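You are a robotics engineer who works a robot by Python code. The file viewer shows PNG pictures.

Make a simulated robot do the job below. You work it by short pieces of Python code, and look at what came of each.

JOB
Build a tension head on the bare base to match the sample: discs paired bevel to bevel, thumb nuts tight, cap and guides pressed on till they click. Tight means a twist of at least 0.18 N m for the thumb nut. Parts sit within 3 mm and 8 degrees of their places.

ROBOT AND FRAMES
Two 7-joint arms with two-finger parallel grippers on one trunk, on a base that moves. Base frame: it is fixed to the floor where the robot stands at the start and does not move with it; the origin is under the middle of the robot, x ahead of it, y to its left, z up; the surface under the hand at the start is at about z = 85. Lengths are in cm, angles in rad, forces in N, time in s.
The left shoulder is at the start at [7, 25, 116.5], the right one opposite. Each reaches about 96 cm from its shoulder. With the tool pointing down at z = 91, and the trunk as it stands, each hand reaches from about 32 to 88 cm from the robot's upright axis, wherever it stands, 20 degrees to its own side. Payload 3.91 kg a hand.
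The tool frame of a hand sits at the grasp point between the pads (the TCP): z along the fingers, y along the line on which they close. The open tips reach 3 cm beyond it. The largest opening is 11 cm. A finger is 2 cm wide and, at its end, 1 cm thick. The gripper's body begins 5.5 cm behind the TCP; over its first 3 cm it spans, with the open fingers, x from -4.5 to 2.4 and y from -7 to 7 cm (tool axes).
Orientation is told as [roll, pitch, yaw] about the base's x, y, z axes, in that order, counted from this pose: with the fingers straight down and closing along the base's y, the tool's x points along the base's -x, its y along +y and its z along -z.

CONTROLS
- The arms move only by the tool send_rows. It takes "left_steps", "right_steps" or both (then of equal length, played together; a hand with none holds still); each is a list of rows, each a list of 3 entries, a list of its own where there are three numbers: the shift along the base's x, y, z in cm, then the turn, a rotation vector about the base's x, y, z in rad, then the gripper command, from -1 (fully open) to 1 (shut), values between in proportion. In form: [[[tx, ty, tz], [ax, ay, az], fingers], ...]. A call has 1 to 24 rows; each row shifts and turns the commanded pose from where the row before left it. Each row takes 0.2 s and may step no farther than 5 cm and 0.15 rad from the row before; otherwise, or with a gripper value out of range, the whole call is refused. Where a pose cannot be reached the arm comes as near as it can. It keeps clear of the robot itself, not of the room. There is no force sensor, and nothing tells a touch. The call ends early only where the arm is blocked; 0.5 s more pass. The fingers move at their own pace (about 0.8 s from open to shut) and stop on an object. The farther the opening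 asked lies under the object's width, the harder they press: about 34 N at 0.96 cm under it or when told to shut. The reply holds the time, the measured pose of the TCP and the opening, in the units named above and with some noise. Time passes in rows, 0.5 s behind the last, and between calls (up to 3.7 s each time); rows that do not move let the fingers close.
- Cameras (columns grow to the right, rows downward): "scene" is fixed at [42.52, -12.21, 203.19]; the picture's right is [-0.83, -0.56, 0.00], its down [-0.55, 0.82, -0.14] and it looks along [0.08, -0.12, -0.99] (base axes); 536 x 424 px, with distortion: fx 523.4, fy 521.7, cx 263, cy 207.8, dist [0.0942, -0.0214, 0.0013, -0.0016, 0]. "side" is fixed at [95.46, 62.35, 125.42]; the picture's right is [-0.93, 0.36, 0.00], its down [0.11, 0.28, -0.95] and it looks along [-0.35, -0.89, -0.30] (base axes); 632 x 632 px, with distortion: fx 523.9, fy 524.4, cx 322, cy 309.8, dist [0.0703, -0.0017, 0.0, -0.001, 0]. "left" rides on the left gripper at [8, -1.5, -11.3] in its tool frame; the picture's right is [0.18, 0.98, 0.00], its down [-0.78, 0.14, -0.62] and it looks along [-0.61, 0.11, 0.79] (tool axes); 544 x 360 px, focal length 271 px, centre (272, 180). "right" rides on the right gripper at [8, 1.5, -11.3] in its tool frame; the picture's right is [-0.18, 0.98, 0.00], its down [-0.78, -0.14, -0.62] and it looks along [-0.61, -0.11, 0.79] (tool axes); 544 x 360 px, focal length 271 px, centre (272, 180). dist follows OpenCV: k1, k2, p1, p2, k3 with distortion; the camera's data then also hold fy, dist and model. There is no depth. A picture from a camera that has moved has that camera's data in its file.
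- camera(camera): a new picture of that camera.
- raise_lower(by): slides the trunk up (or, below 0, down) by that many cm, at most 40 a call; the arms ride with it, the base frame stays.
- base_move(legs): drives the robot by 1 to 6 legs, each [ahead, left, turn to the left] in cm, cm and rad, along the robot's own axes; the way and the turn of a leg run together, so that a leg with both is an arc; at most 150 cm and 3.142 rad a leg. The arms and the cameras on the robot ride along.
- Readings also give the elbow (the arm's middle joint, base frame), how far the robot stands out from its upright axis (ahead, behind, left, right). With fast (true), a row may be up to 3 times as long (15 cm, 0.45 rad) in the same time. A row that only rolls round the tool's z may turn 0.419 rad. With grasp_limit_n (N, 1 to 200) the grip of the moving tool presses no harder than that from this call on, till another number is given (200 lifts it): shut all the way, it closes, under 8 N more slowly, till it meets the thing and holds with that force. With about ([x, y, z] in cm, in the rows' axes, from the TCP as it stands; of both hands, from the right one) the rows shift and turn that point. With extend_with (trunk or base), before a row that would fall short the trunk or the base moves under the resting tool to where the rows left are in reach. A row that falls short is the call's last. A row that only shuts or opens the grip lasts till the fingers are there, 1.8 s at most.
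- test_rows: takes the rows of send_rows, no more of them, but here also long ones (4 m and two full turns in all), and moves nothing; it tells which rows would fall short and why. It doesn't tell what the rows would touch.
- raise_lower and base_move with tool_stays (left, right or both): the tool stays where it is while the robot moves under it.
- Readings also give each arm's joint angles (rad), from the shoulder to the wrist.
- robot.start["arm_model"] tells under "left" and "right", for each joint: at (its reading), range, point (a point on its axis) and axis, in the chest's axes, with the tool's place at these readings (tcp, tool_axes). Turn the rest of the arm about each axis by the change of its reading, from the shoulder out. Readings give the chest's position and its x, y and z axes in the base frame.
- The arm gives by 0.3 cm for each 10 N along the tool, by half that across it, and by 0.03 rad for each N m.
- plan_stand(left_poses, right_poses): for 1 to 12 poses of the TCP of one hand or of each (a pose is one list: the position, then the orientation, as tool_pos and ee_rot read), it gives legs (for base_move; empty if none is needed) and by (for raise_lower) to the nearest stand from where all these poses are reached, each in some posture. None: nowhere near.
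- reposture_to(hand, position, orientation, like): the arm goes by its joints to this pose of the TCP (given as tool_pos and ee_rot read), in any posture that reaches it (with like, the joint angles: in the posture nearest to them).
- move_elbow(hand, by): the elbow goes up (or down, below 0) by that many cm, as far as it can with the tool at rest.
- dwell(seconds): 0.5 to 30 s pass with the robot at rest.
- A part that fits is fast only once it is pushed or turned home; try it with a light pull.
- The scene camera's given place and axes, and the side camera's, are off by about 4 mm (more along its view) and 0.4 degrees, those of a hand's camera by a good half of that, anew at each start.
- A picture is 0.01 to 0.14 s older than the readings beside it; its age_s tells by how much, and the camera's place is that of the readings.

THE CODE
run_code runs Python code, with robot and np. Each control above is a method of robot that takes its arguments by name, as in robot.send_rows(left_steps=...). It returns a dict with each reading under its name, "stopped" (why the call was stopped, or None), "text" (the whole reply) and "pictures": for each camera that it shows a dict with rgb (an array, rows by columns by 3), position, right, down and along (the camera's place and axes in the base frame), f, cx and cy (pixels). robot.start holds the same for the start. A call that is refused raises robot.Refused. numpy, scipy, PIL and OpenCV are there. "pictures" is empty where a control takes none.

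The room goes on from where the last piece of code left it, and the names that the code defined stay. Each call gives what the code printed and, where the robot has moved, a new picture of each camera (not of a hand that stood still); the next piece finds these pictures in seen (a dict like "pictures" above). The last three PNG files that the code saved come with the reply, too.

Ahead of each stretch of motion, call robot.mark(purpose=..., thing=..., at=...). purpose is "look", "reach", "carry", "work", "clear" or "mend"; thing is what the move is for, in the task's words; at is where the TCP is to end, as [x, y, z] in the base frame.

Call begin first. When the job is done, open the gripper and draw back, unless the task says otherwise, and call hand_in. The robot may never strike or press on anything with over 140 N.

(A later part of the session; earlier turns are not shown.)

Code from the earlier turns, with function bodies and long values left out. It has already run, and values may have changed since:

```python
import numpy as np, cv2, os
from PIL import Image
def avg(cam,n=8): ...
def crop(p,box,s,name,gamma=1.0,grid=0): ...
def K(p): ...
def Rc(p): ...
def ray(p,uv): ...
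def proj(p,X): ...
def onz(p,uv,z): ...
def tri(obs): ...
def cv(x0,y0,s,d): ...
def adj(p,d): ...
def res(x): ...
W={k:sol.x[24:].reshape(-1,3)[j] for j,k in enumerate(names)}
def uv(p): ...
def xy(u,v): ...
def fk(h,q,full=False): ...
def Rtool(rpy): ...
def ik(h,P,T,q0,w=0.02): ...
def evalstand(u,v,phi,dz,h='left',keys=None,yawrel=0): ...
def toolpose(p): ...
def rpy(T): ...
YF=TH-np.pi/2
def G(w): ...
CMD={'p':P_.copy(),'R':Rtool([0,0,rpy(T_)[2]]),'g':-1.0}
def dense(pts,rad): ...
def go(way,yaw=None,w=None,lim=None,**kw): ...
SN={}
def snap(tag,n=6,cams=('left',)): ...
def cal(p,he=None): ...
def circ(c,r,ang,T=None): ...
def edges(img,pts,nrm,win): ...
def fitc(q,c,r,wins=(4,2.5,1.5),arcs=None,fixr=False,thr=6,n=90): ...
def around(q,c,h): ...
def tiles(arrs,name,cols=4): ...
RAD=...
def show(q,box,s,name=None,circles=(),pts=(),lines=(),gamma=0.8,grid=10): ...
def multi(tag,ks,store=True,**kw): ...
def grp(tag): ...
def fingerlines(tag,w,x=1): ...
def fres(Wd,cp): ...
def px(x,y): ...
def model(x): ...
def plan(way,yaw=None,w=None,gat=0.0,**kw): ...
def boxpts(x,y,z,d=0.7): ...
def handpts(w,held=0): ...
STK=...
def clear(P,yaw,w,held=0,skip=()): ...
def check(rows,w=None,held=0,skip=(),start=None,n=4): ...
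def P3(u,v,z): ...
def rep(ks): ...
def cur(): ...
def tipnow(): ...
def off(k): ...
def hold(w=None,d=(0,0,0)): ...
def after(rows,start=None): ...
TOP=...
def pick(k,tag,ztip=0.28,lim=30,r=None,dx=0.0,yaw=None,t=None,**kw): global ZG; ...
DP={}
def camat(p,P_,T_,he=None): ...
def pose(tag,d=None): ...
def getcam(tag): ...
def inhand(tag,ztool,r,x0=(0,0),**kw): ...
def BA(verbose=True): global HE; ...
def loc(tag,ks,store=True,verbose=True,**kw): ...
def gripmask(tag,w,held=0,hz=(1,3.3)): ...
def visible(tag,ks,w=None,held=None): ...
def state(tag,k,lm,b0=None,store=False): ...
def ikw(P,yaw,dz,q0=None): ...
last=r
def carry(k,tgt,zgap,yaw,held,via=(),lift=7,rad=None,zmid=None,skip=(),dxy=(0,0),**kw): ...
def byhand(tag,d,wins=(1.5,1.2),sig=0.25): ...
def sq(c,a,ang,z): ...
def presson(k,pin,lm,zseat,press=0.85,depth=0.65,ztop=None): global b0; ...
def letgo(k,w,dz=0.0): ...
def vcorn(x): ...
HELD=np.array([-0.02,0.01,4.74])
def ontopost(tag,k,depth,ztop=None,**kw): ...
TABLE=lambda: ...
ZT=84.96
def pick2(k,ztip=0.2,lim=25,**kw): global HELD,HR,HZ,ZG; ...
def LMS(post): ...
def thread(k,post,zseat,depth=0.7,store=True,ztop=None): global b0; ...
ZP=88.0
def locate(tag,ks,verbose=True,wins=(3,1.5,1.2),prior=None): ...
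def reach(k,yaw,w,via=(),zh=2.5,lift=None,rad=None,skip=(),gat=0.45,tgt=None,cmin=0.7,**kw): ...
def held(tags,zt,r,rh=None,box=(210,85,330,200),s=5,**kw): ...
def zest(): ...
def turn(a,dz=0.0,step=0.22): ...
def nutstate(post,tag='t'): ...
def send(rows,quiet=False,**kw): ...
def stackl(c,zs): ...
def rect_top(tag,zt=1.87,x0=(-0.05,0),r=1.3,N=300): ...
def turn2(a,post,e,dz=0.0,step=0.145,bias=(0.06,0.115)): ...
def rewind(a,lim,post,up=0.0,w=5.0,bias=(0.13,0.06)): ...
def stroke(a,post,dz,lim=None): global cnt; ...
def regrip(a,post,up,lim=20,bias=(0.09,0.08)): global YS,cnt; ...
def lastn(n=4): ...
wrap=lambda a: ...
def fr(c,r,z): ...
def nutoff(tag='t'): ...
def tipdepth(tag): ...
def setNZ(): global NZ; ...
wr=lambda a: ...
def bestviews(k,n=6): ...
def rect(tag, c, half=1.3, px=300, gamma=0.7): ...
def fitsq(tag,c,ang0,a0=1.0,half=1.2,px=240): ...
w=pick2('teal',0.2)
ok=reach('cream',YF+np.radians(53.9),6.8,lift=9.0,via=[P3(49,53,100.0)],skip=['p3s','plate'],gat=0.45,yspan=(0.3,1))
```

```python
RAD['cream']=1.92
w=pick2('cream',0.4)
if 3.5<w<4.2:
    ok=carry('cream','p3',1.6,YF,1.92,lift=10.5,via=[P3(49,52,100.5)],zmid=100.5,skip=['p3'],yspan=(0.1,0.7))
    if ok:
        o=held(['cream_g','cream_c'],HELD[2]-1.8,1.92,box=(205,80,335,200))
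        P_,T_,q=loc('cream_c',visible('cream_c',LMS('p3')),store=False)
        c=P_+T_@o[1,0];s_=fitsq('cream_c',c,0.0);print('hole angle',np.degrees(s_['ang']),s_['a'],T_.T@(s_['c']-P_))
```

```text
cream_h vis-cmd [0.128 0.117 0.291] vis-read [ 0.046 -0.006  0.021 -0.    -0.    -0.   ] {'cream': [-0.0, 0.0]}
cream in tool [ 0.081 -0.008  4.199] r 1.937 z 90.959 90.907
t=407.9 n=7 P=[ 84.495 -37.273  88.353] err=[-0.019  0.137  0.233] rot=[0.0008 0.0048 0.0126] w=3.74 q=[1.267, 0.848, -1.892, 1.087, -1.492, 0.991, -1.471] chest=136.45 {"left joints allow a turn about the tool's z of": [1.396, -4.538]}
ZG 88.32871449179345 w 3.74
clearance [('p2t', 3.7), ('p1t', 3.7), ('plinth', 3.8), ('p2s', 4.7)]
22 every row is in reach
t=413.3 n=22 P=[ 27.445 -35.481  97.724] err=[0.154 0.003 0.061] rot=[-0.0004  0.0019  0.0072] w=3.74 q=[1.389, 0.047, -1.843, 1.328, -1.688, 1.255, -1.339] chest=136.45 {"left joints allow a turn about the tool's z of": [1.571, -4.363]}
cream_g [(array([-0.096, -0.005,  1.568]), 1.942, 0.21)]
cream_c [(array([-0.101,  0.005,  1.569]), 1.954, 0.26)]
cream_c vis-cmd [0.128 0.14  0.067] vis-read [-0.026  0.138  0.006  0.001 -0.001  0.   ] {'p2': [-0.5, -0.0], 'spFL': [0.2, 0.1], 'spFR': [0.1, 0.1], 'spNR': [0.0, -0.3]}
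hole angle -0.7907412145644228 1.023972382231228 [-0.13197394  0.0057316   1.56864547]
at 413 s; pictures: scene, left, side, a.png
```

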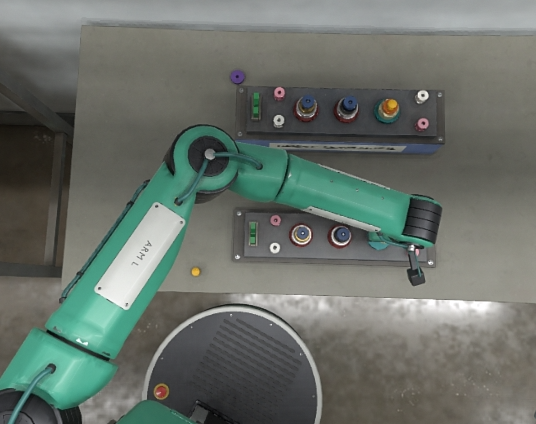

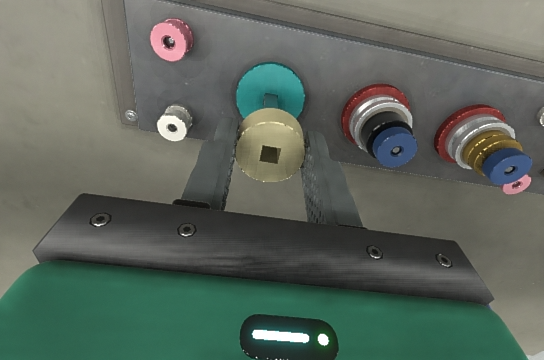

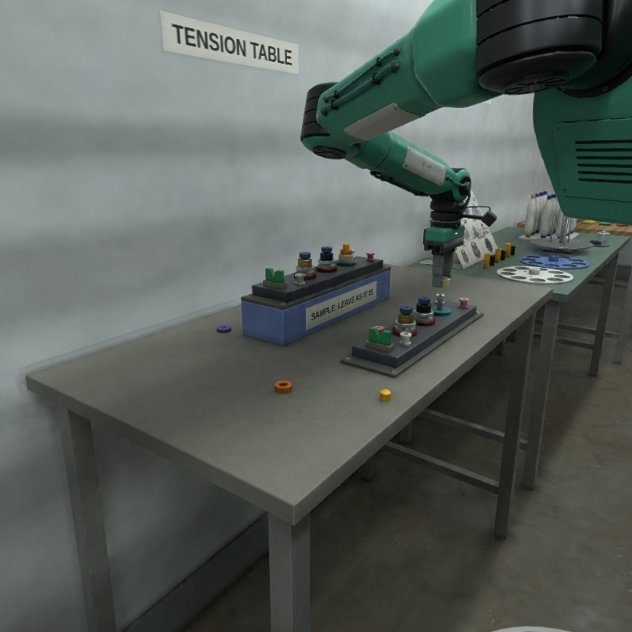

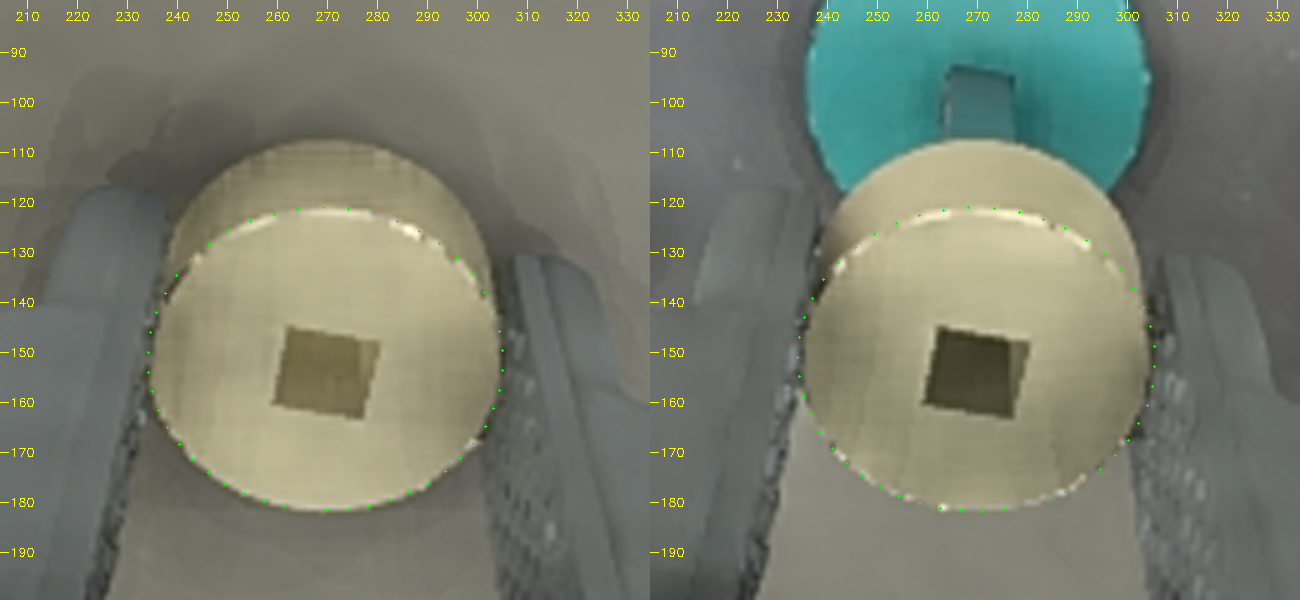

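```python
g=inhand('cream_c',HELD[2],1.95,(-0.1,0.0),wins=(2.5,1.5),arcs=[(220,320)],fixr=True);print(g['t'],g['rms'])
if abs(g['t'][0]+0.11)<0.08:
    HELD[:2]=[-0.11,0.003]
    ok=thread('cream','p3',ZP+0.8,depth=1.8)
    print(ok)
else: show(getcam('cream_c'),(205,80,335,200),6,'a.png',[(g['c'],g['r'])])
```

```text
[-0.14630099  0.00315881  3.36863331] 0.07752375576665453
cream_c vis-cmd [0.128 0.14  0.067] vis-read [-0.026  0.138  0.006  0.001 -0.001  0.   ] {'p2': [-0.5, -0.0], 'spFL': [0.2, 0.1], 'spFR': [0.1, 0.1], 'spNR': [0.0, -0.3]}
shift [-0.071 -0.131] -1.65
t=415.9 n=11 P=[ 27.165 -35.205  94.376] err=[0.003 0.206 0.159] rot=[0.0017 0.0008 0.0079] w=3.74 q=[1.34, 0.026, -1.869, 1.278, -1.716, 1.218, -1.351] chest=136.45 {"left joints allow a turn about the tool's z of": [1.571, -4.887]}
t vis-cmd [0.08  0.191 0.125] vis-read [ 0.076 -0.014 -0.034 -0.    -0.    -0.   ] {'p2': [-0.1, 0.0], 'spFR': [0.2, 0.4], 'spNR': [-0.0, -0.3]}
  part off p3: [-0.011 -0.065] bottom z 90.973 sprung 0.058
t=417.2 n=5 P=[ 27.366 -35.249  92.078] err=[0.182 0.186 0.075] rot=[-0.0013  0.0037  0.009 ] w=3.74 q=[1.307, 0.017, -1.883, 1.241, -1.731, 1.189, -1.367] chest=136.45 {"left joints allow a turn about the tool's z of": [1.571, -4.887]}
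t vis-cmd [0.165 0.188 0.121] vis-read [-0.017  0.001  0.046  0.    -0.    -0.001] {'p2': [-0.1, 0.1], 'spFR': [0.1, 0.4], 'spNR': [-0.0, -0.5]}
  part off p3: [0.055 0.007] bottom z 88.756 sprung 0.054
True
at 417 s; pictures: scene, left, side
```

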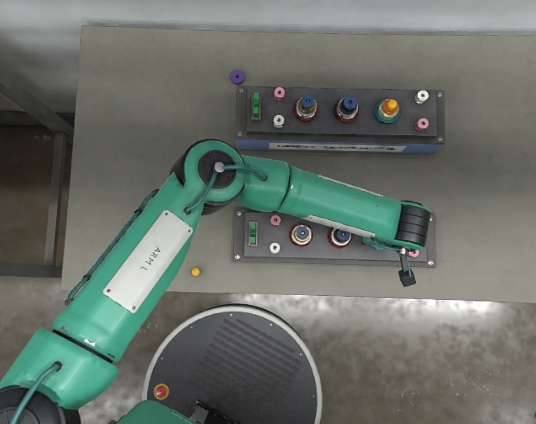

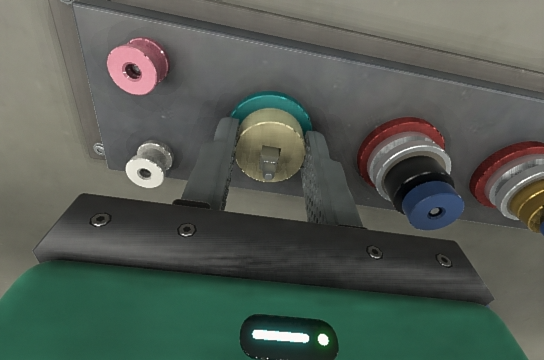

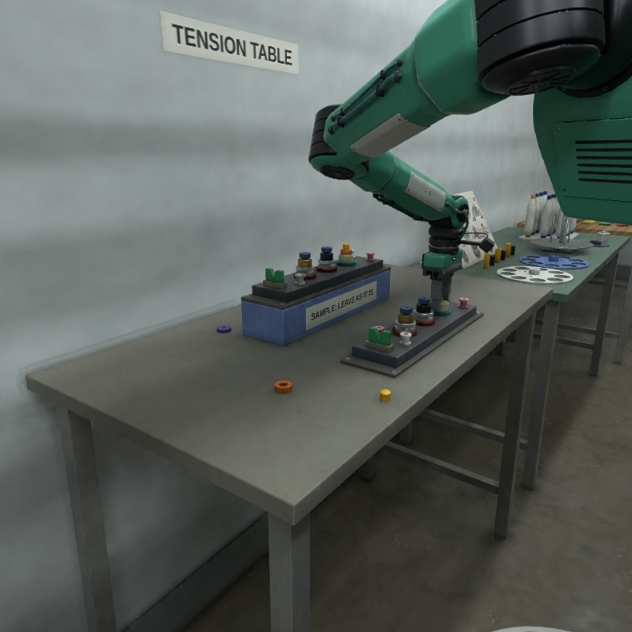

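```python
letgo('cream',5.3)
STK['p3s']=(2.6,90.65);HR=0
ok=reach('orange',YF,5.8,lift=8.0,via=[P3(40,49,99.8)],skip=['p3s','plate'],gat=0.45)
print(ok)
if ok:
    tag='orange_h';z=zest();P_,T_=toolpose(SN[tag]);g=T_.T@(W['orange']-P_)
    f=inhand(tag,z-ZT-1.1,1.5,g[:2],wins=(2.5,1.5));print(g,f['t'],f['r'],f['rms'])
    show(getcam(tag),(220,75,320,165),6,'a.png',[(f['c'],f['r'])],gamma=0.8)
```

```text
t=417.8 n=1 P=[ 27.401 -35.207  92.225] err=[0.217 0.228 0.221] rot=[0.0016 0.0035 0.01  ] w=5.36 q=[1.307, 0.019, -1.883, 1.241, -1.731, 1.19, -1.368] chest=136.45 {"left joints allow a turn about the tool's z of": [1.571, -4.887]}
clearance [('p2', 1.5), ('p3', 1.9), ('pinNR', 2.0), ('pinFR', 2.0)]
18 every row is in reach
t=422.5 n=18 P=[ 71.281 -16.126  90.905] err=[0.151 0.159 0.185] rot=[0.0016 0.001  0.0075] w=5.73 q=[1.377, 1.15, -2.128, 1.993, -2.009, 0.956, -1.656] chest=136.44 {"left joints allow a turn about the tool's z of": [1.396, -4.712]}
True
[ 0.01993799 -0.09972458  4.84446189] [-0.03571453 -0.17356353  4.79197991] 1.4880423078852278 0.15219962797215647
at 423 s; pictures: scene, left, side, a.png
```

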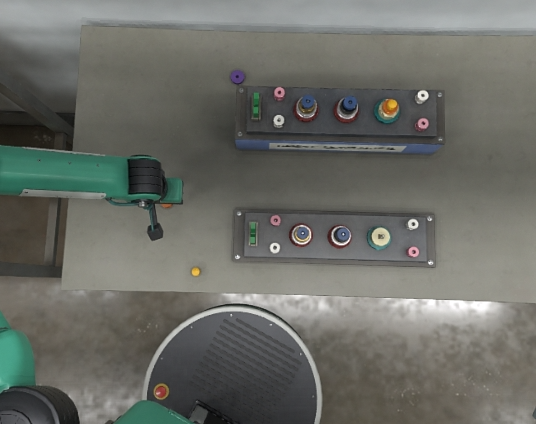

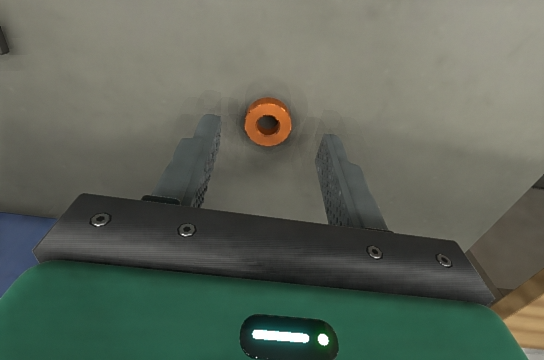

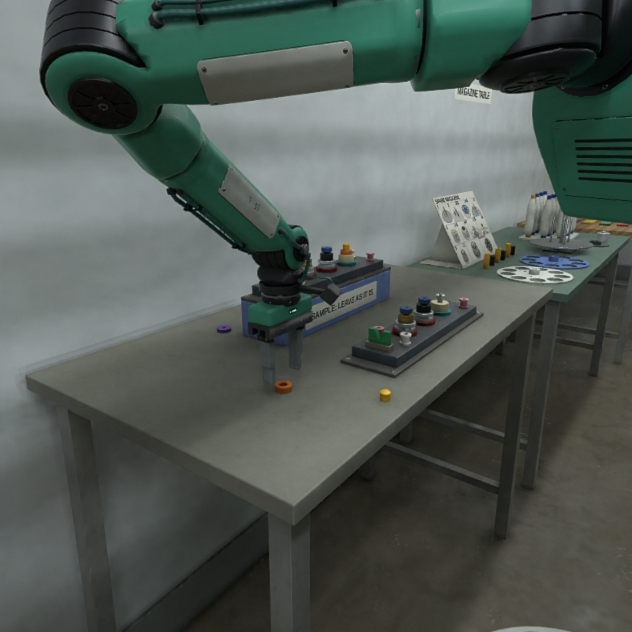

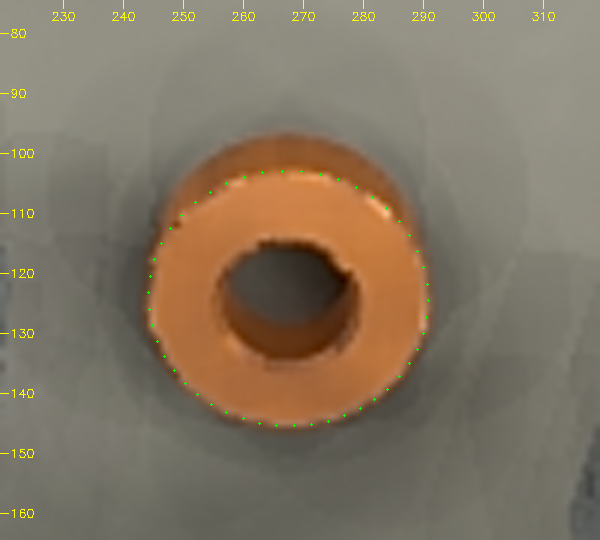

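```python
w=pick2('orange',0.25)
if 2.6<w<3.2:
    ok=carry('orange','p3',1.6,YF,1.5,lift=10.5,via=[P3(38,47,100.3)],zmid=100.3,skip=['p3'])
    if ok:
        o=held(['orange_g','orange_c'],HELD[2]-1.1,1.5,rh=0.7)
```

```text
orange_h vis-cmd [0.17  0.255 0.167] vis-read [ 0.019  0.096 -0.017  0.    -0.    -0.   ] {'orange': [0.1, -0.0]}
orange in tool [-0.045 -0.172  4.81 ] r 1.49 z 90.87 90.852
t=424.8 n=7 P=[ 71.072 -16.198  88.335] err=[0.063 0.217 0.275] rot=[0.0022 0.006  0.0068] w=2.89 q=[1.325, 1.107, -2.128, 1.936, -2.028, 0.913, -1.644] chest=136.44 {"left joints allow a turn about the tool's z of": [1.396, -4.712]}
ZG 88.21175303632137 w 2.89
clearance [('p2t', 3.5), ('p1t', 3.5), ('p3s', 3.7), ('p2s', 4.8)]
17 every row is in reach
t=429.3 n=17 P=[ 27.306 -35.284  97.601] err=[0.015 0.199 0.055] rot=[0.0007 0.0037 0.0077] w=2.89 q=[1.386, 0.047, -1.841, 1.33, -1.689, 1.257, -1.339] chest=136.33 {"left joints allow a turn about the tool's z of": [1.571, -4.363]}
orange_g [(array([ 0.067, -0.004,  2.152]), 1.502, 0.21), (array([ 0.12 , -0.012,  2.152]), 0.707, 0.15)]
orange_c [(array([ 0.085, -0.013,  2.152]), 1.487, 0.16), (array([ 0.105, -0.014,  2.152]), 0.698, 0.11)]
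at 429 s; pictures: scene, left, side, a.png
```

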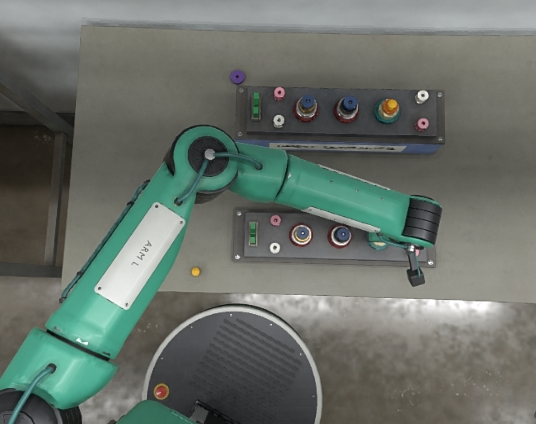

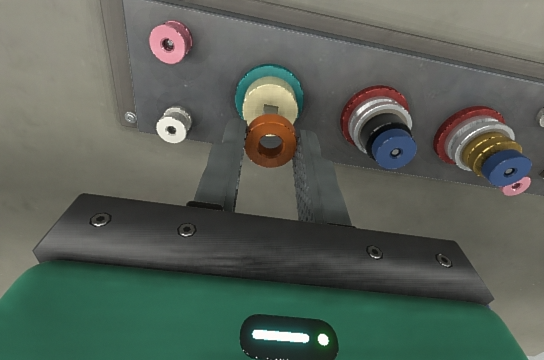

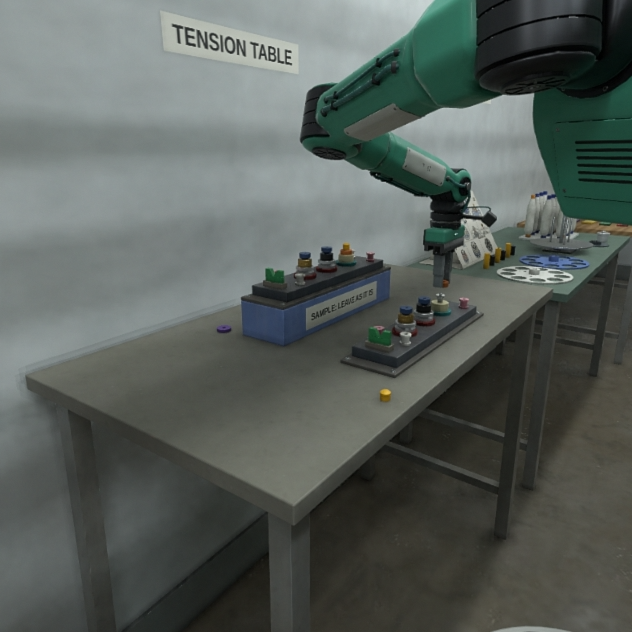

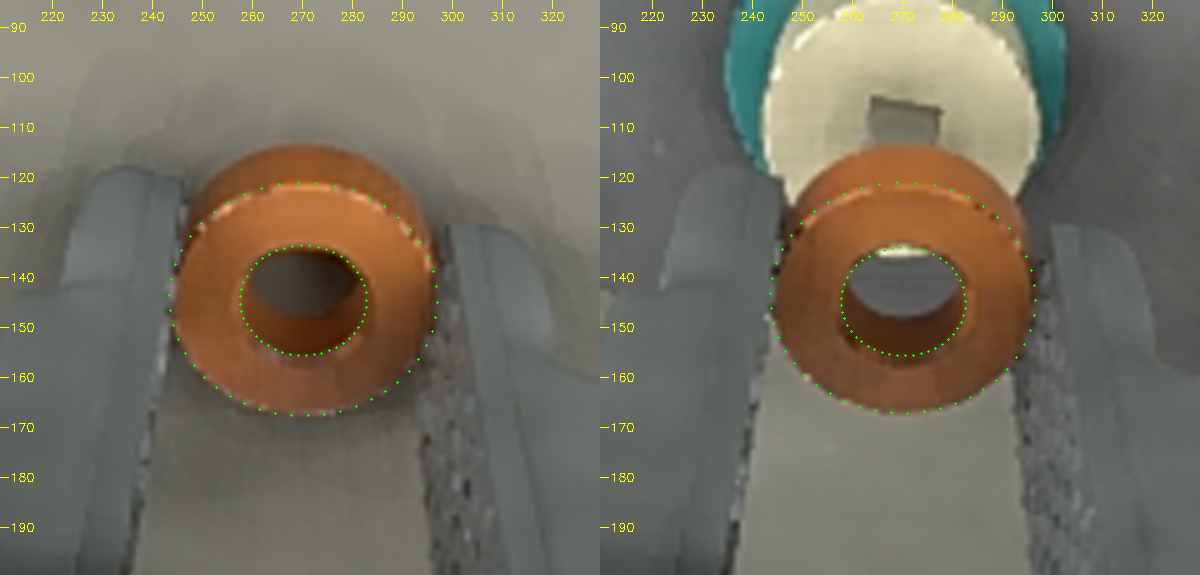

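```python
HELD[:2]=[0.08,-0.01]
P_,T_,q=loc('orange_c',visible('orange_c',LMS('p3')),store=False)
rows,b0=ontopost('orange_c','p3',W['p3'][2]-(ZP+2.6)+0.03)
send(rows);dz,b=state('t','p3',LMS('p3'),b0);SN['orange_s']=SN['t'];DP['orange_s']=DP['t']
show(getcam('t'),(220,85,320,185),6,'a.png',gamma=0.7);
```

```text
orange_c vis-cmd [0.092 0.238 0.084] vis-read [ 0.077  0.038  0.029  0.    -0.001 -0.001] {'p2': [-0.2, 0.1], 'spFL': [0.1, 0.0], 'spFR': [0.0, 0.3], 'spNR': [0.2, -0.4]}
shift [-0.08   0.165] -1.66
t=432.1 n=12 P=[ 27.407 -35.321  94.001] err=[0.095 0.345 0.263] rot=[0.0002 0.0012 0.0059] w=2.89 q=[1.332, 0.031, -1.869, 1.272, -1.721, 1.211, -1.36] chest=136.34 {"left joints allow a turn about the tool's z of": [1.571, -4.887]}
t vis-cmd [0.147 0.32  0.133] vis-read [ 0.052 -0.024 -0.131 -0.    -0.    -0.   ] {'p2': [-0.2, -0.0], 'spFR': [0.2, 0.6], 'spNR': [0.0, -0.3]}
  part off p3: [ 0.086 -0.032] bottom z 90.618 sprung 0.049
at 432 s; pictures: scene, left, side, a.png
```

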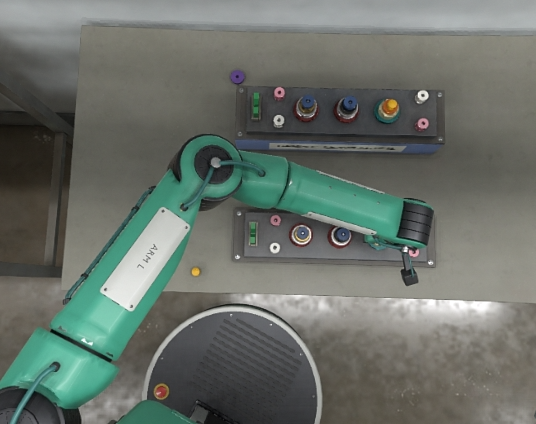

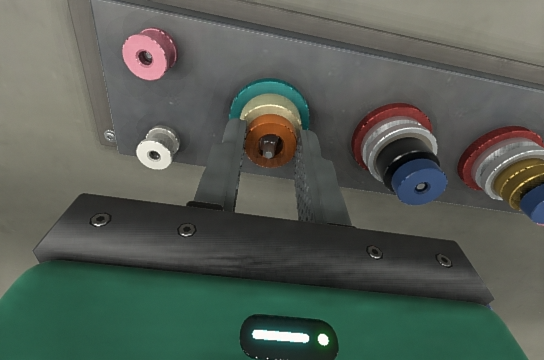

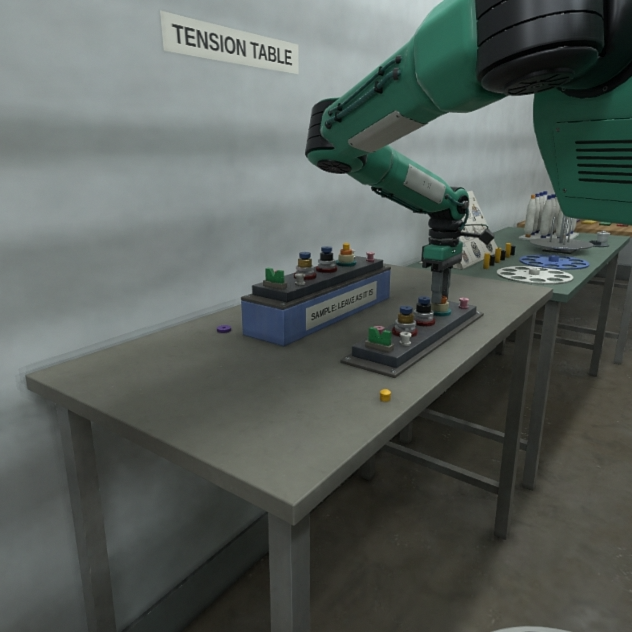

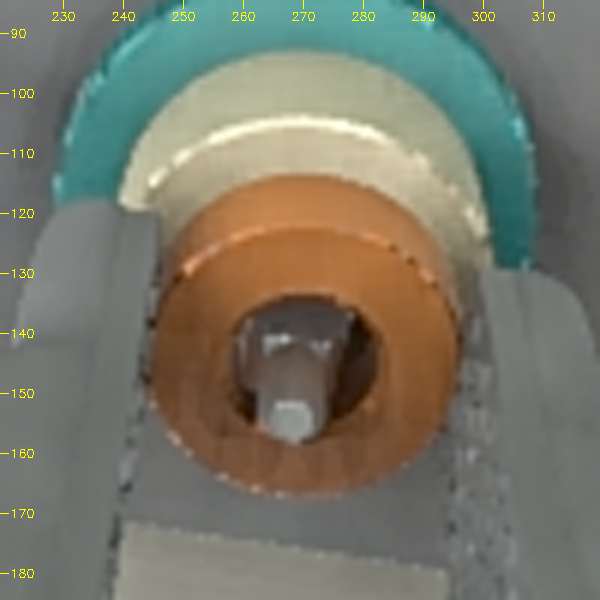

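```python
letgo('orange',4.3)
STK['p3s']=(2.6,90.65);W['p3o']=W['p3'].copy();STK['p3o']=(1.5,91.75);HR=0
ok=reach('cap',YF,4.3,lift=6.0,via=[P3(37,39,99.6)],skip=['p3s','p3o','p3'],gat=0.45)
print(ok)
if ok:
    T=[show(getcam('cap_h'),(240,92,300,152),8,None,gamma=1.0)]
    q=getcam('nut1_g');x=proj(q,W['cap']);T.append(show(q,(x[0]-30,x[1]-35,x[0]+30,x[1]+25),8,None,gamma=1.0))
    snap('s',8,cams=('side',));q=getcam('s_side')
    T2=[]
    for k in ['cap','Scap']:
        x=proj(q,W[k]);T2.append(show(q,(x[0]-15,x[1]-10,x[0]+15,x[1]+20),16,None,gamma=0.9))
    Image.fromarray(np.vstack([np.hstack(T),np.hstack(T2)])).save('a.png')
```

```text
t=432.8 n=1 P=[ 27.473 -35.308  93.962] err=[0.161 0.358 0.224] rot=[0.0016 0.0013 0.0065] w=4.27 q=[1.332, 0.03, -1.869, 1.271, -1.721, 1.211, -1.361] chest=136.33 {"left joints allow a turn about the tool's z of": [1.571, -4.887]}
clearance [('cap', 1.8), ('p2', 2.9), ('p2t', 2.9), ('pinFR', 3.0)]
16 every row is in reach
t=436.6 n=16 P=[56.772 -6.551 90.978] err=[0.271 0.376 0.258] rot=[-0.0007  0.0039  0.0059] w=4.27 q=[1.264, 0.913, -2.187, 2.276, -2.344, 1.107, -1.045] chest=136.52 {"left joints allow a turn about the tool's z of": [2.094, -5.061]}
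True
at 437 s; pictures: scene, left, side, a.png
```

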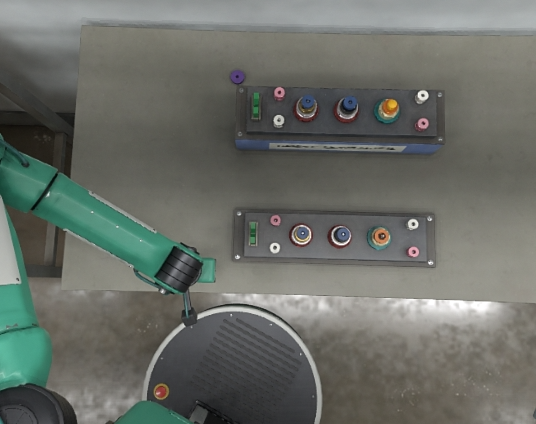

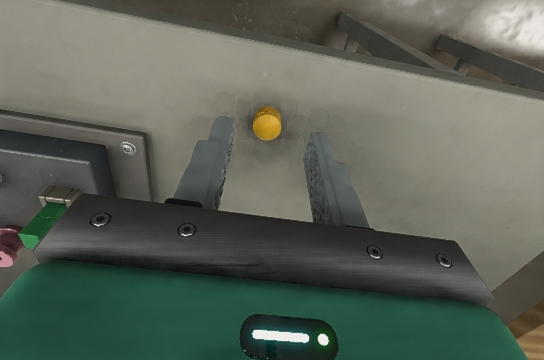

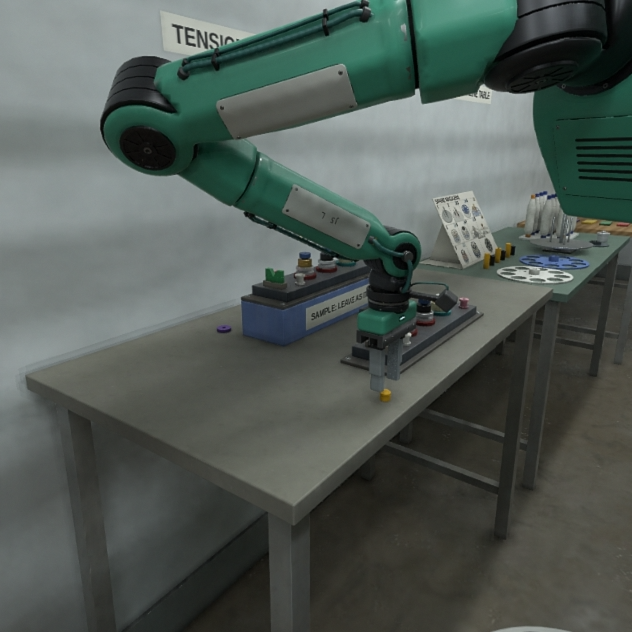

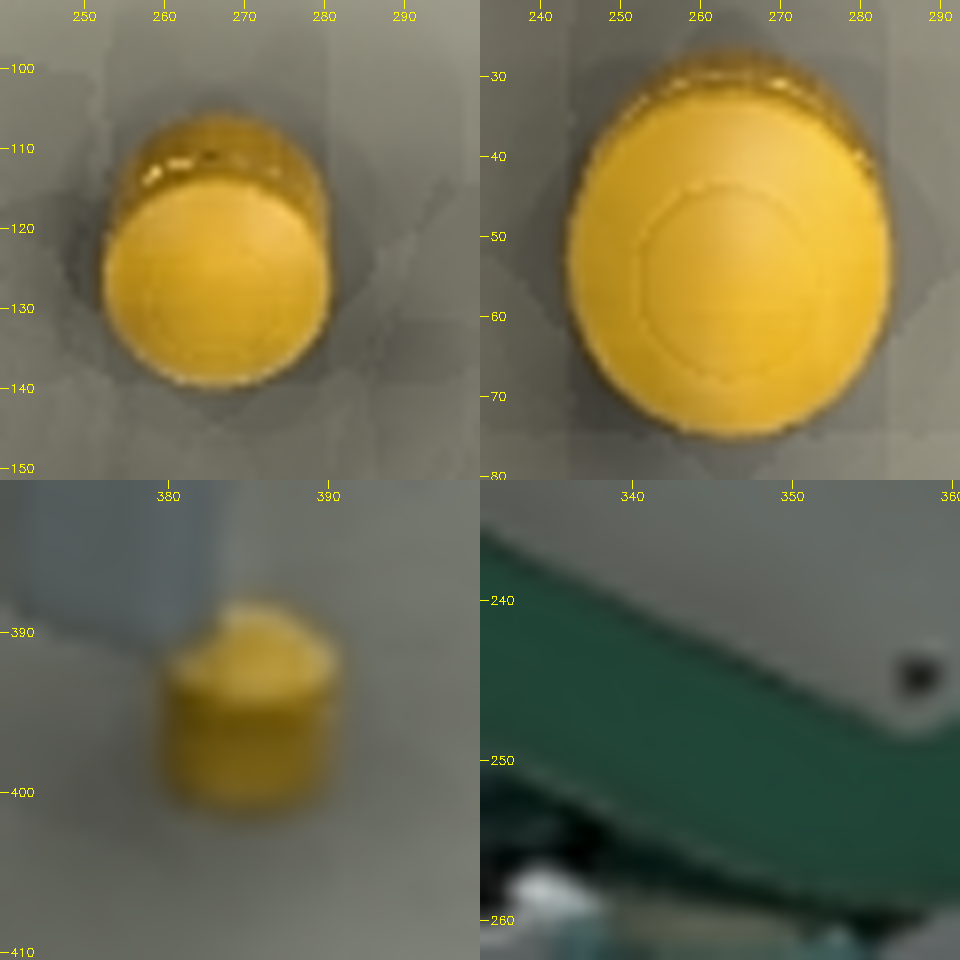

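```python
tag='cap_h';z=zest();print(z,last['P'][2],last['left_tool_pos'])
P_,T_=toolpose(SN[tag]);g=T_.T@(W['cap']-P_);print(g)
for hgt in (1.1,1.2,1.3,1.4):
    f=inhand(tag,z-ZT-hgt,0.9,g[:2],wins=(3,2,1.2));print(hgt,f['t'].round(3),round(f['r'],3),round(f['rms'],2))
f=inhand(tag,z-ZT-1.3,0.9,g[:2],wins=(3,2,1.2))
fb=inhand(tag,z-ZT,0.9,f['t'][:2],wins=(2.5,1.5,1.2),arcs=[(215,325)],fixr=True);print('foot',fb['t'].round(3),fb['rms'])
show(getcam(tag),(240,92,300,152),12,'a.png',[(f['c'],f['r']),(fb['c'],fb['r'])],gamma=1.0);
```

```text
90.84969066646325 90.97768761846645 [56.73, -6.88, 90.73]
[-0.11106027 -0.30690422  4.63104801]
1.1 [-0.193 -0.213  4.789] 0.909 0.08
1.2 [-0.143 -0.22   4.69 ] 0.903 0.08
1.3 [-0.092 -0.227  4.59 ] 0.897 0.08
1.4 [-0.041 -0.234  4.49 ] 0.891 0.08
foot [-0.119 -0.224  5.89 ] 0.09205136661553112
at 437 s; pictures: a.png
```

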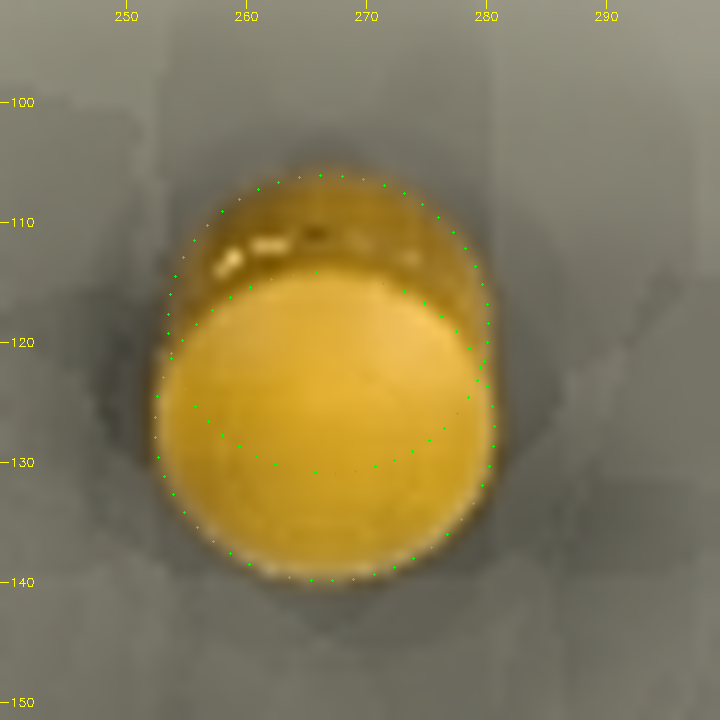

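```python
TOP['cap']=1.25;W['cap'][2]=ZT+1.25
w=pick2('cap',0.35,lim=30)
if 1.45<w<1.95:
    ok=carry('cap','p3',1.6,YF,0.9,lift=10.5,via=[P3(34,39.5,100.3)],zmid=100.3,skip=['p3'])
    if ok:
        o=held(['cap_g','cap_c'],HELD[2]-1.25,0.9,box=(235,100,305,175),s=8)
        for tag in ['cap_g','cap_c']:
            fb=inhand(tag,HELD[2],0.9,o[0,0,:2],wins=(2.5,1.5,1.2),arcs=[(225,315)],fixr=True);print('foot',fb['t'].round(3),fb['rms'])
```

```text
cap_h vis-cmd [0.167 0.377 0.236] vis-read [-0.104  0.001 -0.022  0.     0.    -0.   ] {'cap': [-0.0, -0.0]}
cap in tool [-0.144 -0.22   4.693] r 0.903 z 90.903 90.85
t=439.7 n=7 P=[56.495 -6.849 88.302] err=[0.103 0.317 0.175] rot=[0.003  0.0078 0.0062] w=1.7 q=[1.225, 0.874, -2.199, 2.213, -2.37, 1.068, -1.035] chest=136.53 {"left joints allow a turn about the tool's z of": [2.094, -5.061]}
ZG 88.29577357828896 w 1.7
clearance [('p3o', 2.7), ('p2t', 3.5), ('p1t', 3.5), ('p3s', 3.8)]
16 every row is in reach
t=443.4 n=16 P=[ 27.381 -35.177  97.916] err=[0.09  0.307 0.285] rot=[ 0.0004 -0.0006  0.0078] w=1.7 q=[1.391, 0.047, -1.843, 1.333, -1.691, 1.255, -1.333] chest=136.28 {"left joints allow a turn about the tool's z of": [1.571, -4.363]}
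cap_g [(array([0.017, 0.006, 2.086]), 0.904, 0.24)]
cap_c [(array([0.046, 0.011, 2.086]), 0.88, 0.29)]
foot [0.02  0.016 3.336] 0.08668190792035613
foot [0.041 0.003 3.336] 0.1688791368514577
at 443 s; pictures: scene, left, side, a.png
```

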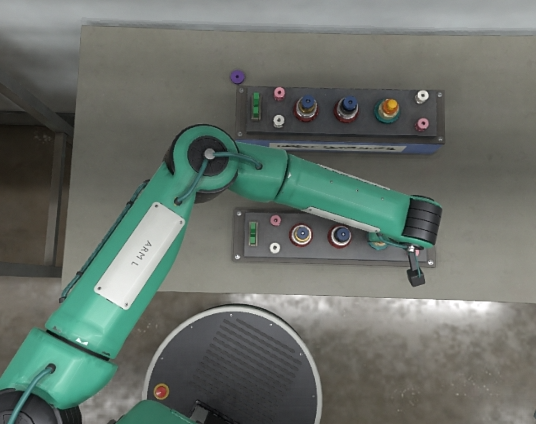

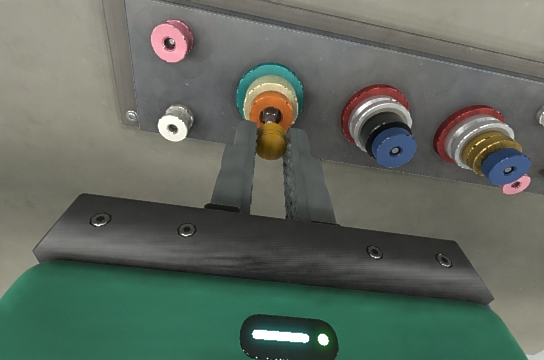

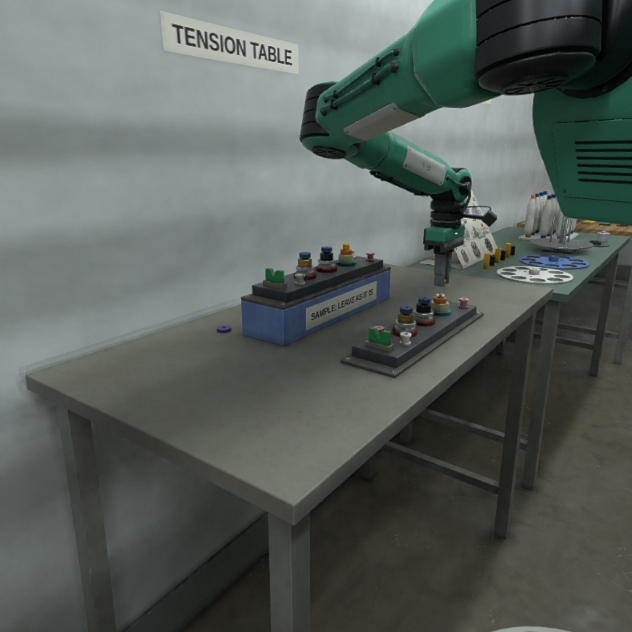

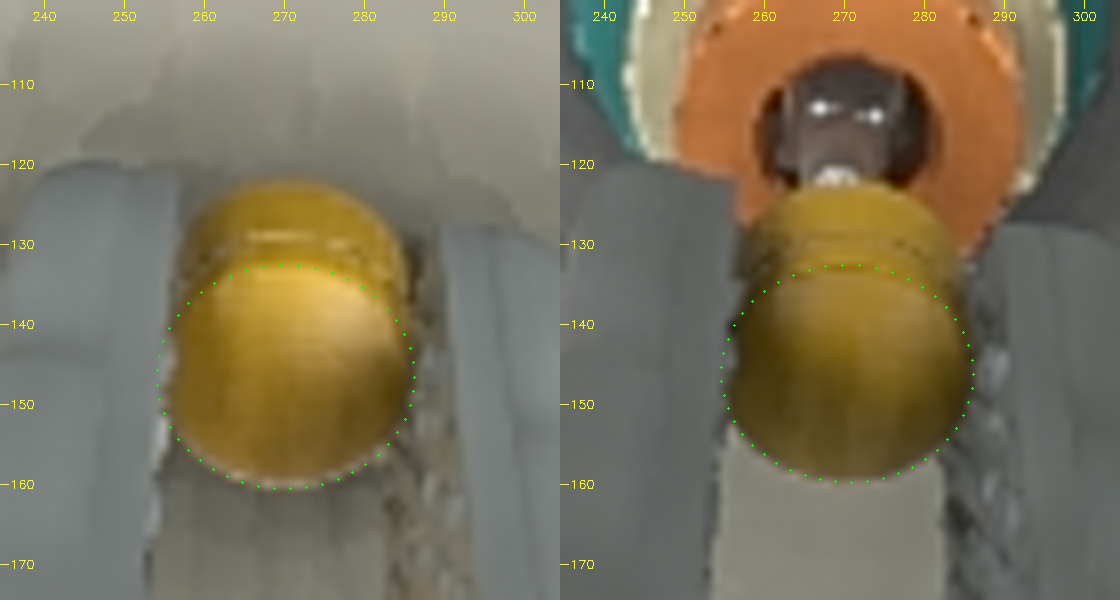

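```python
HELD[:2]=[0.03,0.008]
P_,T_,q=loc('cap_c',visible('cap_c',LMS('p3')),store=False)
show(q,(245,95,295,145),14,'a.png',[(W['p3'],0.25)],gamma=0.8)
ok=presson('cap','p3',LMS('p3'),91.7,press=0.85,depth=0.45)
SN['cap_p']=SN['t'];DP['cap_p']=DP['t']
o=held(['cap_c','cap_p'],HELD[2]-1.25,0.9,box=(235,100,305,175),s=8)
```

```text
cap_c vis-cmd [0.068 0.212 0.17 ] vis-read [-0.022 -0.095 -0.115 -0.     0.    -0.001] {'p2': [-0.2, 0.0], 'spFL': [-0.0, 0.0], 'spFR': [0.1, 0.3], 'spNR': [0.1, -0.3]}
shift [-0.059  0.093] -1.75
t=445.3 n=7 P=[ 27.387 -35.316  95.513] err=[0.096 0.277 0.083] rot=[-0.0003  0.0009  0.0097] w=1.7 q=[1.358, 0.037, -1.859, 1.297, -1.707, 1.229, -1.351] chest=136.28 {"left joints allow a turn about the tool's z of": [1.571, -4.363]}
t vis-cmd [0.145 0.152 0.117] vis-read [ 0.049 -0.125  0.034  0.    -0.    -0.002] {'p2': [-0.2, 0.2], 'spFR': [0.1, 0.3], 'spNR': [0.1, -0.6]}
  part off p3: [0.032 0.087] bottom z 92.211 sprung -0.054
t=446.5 n=5 P=[ 27.447 -35.367  95.155] err=[0.157 0.227 1.086] rot=[-0.0032 -0.0037  0.008 ] w=1.72 q=[1.349, 0.03, -1.862, 1.281, -1.714, 1.223, -1.356] chest=136.28 {"left joints allow a turn about the tool's z of": [1.571, -4.887]}
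t vis-cmd [0.091 0.188 1.031] vis-read [-0.065 -0.038 -0.055  0.    -0.    -0.001] {'p2': [-0.2, 0.1], 'spFR': [0.1, 0.3], 'spNR': [0.0, -0.6]}
  part off p3: [-0.004  0.042] bottom z 91.764 sprung 0.86
t=447.5 n=4 P=[ 27.259 -35.376  95.03 ] err=[-0.031  0.218 -0.15 ] rot=[-0.0004 -0.0025  0.0085] w=1.7 q=[1.353, 0.033, -1.862, 1.29, -1.712, 1.227, -1.349] chest=136.29 {"left joints allow a turn about the tool's z of": [1.571, -4.363]}
t vis-cmd [ 0.085  0.181 -0.095] vis-read [ 0.116 -0.037  0.055  0.    -0.    -0.001] {'p2': [-0.1, 0.2], 'spFR': [0.2, 0.3], 'spNR': [-0.0, -0.5]}
  part off p3: [-0.004  0.042] bottom z 91.749 sprung -0.265
HELD
cap_c [(array([0.038, 0.011, 2.086]), 0.875, 0.3)]
cap_p [(array([0.082, 0.006, 2.086]), 0.901, 0.24)]
at 448 s; pictures: scene, left, side, a.png
```

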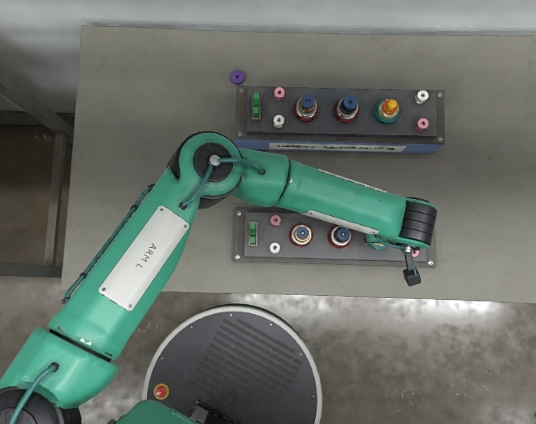

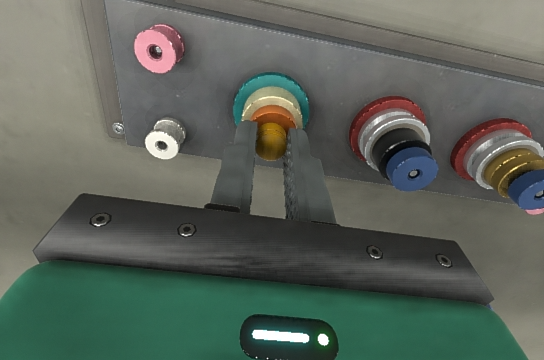

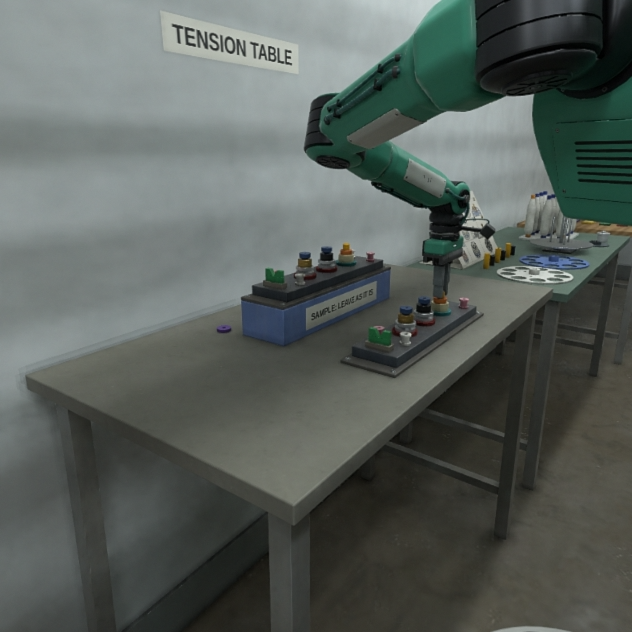

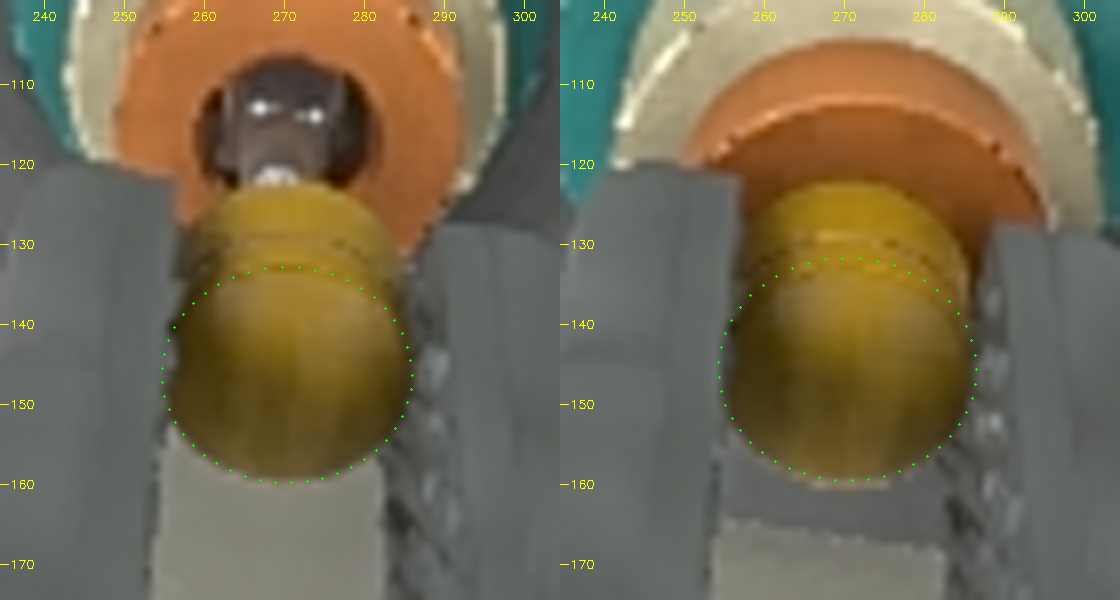

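```python
letgo('cap',3.6,dz=-0.22)
STK['p3']=(0.9,93.3);HR=0
end=P3(13.5,36,112)
rows,e=plan([CMD['p']+[0,0,7],end],YF,11,gat=0.4,rad=[4.5])
c=check(rows,skip=['p3','p3o','p3s']);t=robot.test_rows(left_steps=rows);print(t['text'][:200])
if c>1 and 'every row is in reach' in t['text']:
    robot.mark(purpose='clear',thing='finished tension head',at=end.round(1).tolist())
    send(rows);snap('fin',8,cams=('left','side','scene'))
```

```text
t=449.0 n=2 P=[ 27.473 -35.218  95.167] err=[0.182 0.376 0.207] rot=[ 0.0021 -0.0004  0.0072] w=3.61 q=[1.351, 0.035, -1.862, 1.292, -1.712, 1.227, -1.349] chest=136.32 {"left joints allow a turn about the tool's z of": [1.571, -4.363]}
clearance [('p2t', 3.3), ('p2', 3.5), ('p2s', 3.8), ('pinFR', 3.8)]
every row is in reach
t=451.2 n=9 P=[ 30.77  -22.956 112.289] err=[0.105 0.238 0.289] rot=[-0.001   0.0037  0.0076] w=11.01 q=[1.6, 0.236, -1.74, 1.906, -1.6, 1.403, -0.993] chest=136.59 {"left joints allow a turn about the tool's z of": [1.92, -4.014]}
at 451 s; pictures: scene, left, side
```

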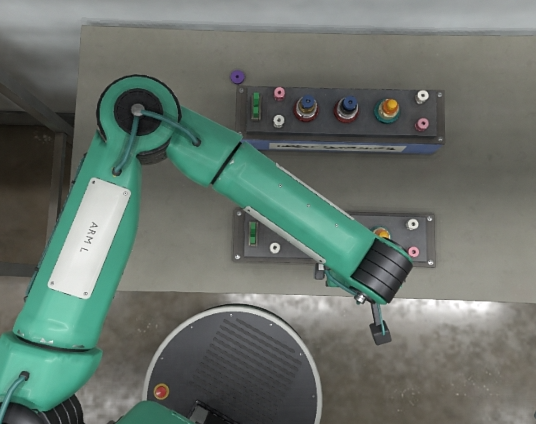

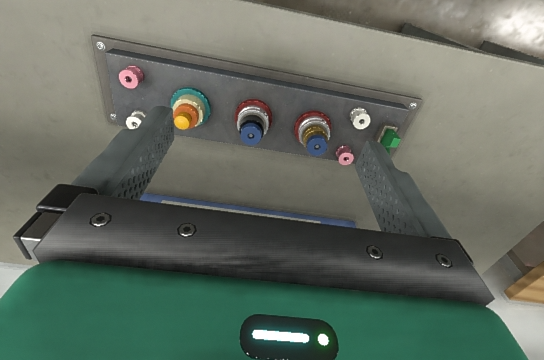

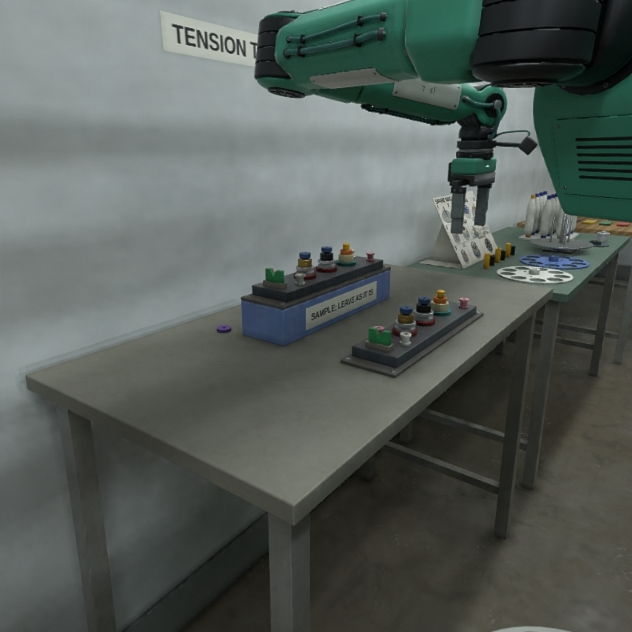

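```python
snap('fin2',20,cams=('left','side','scene'))
q=getcam('fin2_side')
A=show(q,(255,232,390,297),9,None,gamma=0.7,grid=0);B=show(q,(355,280,490,360),9,None,gamma=0.7,grid=0)
Image.fromarray(np.vstack([A,B])).save('a.png')
show(getcam('fin2'),(90,30,430,180),4,'b.png',gamma=0.75,grid=0)
# the sample and the spare disc: now against the first scene picture
s0=SN['scene']['rgb'] if 'scene' in SN else robot.start['pictures']['scene']['rgb']
s1=SN['fin2_scene']['rgb']
f=lambda a:cv2.resize(np.asarray(a,np.float32)[60:160,220:455],None,fx=5,fy=5,interpolation=cv2.INTER_CUBIC).clip(0,255).astype(np.uint8)
Image.fromarray(np.vstack([f(s0),f(s1)])).save('c.png')
```

```text
at 451 s; pictures: a.png, b.png, c.png
```

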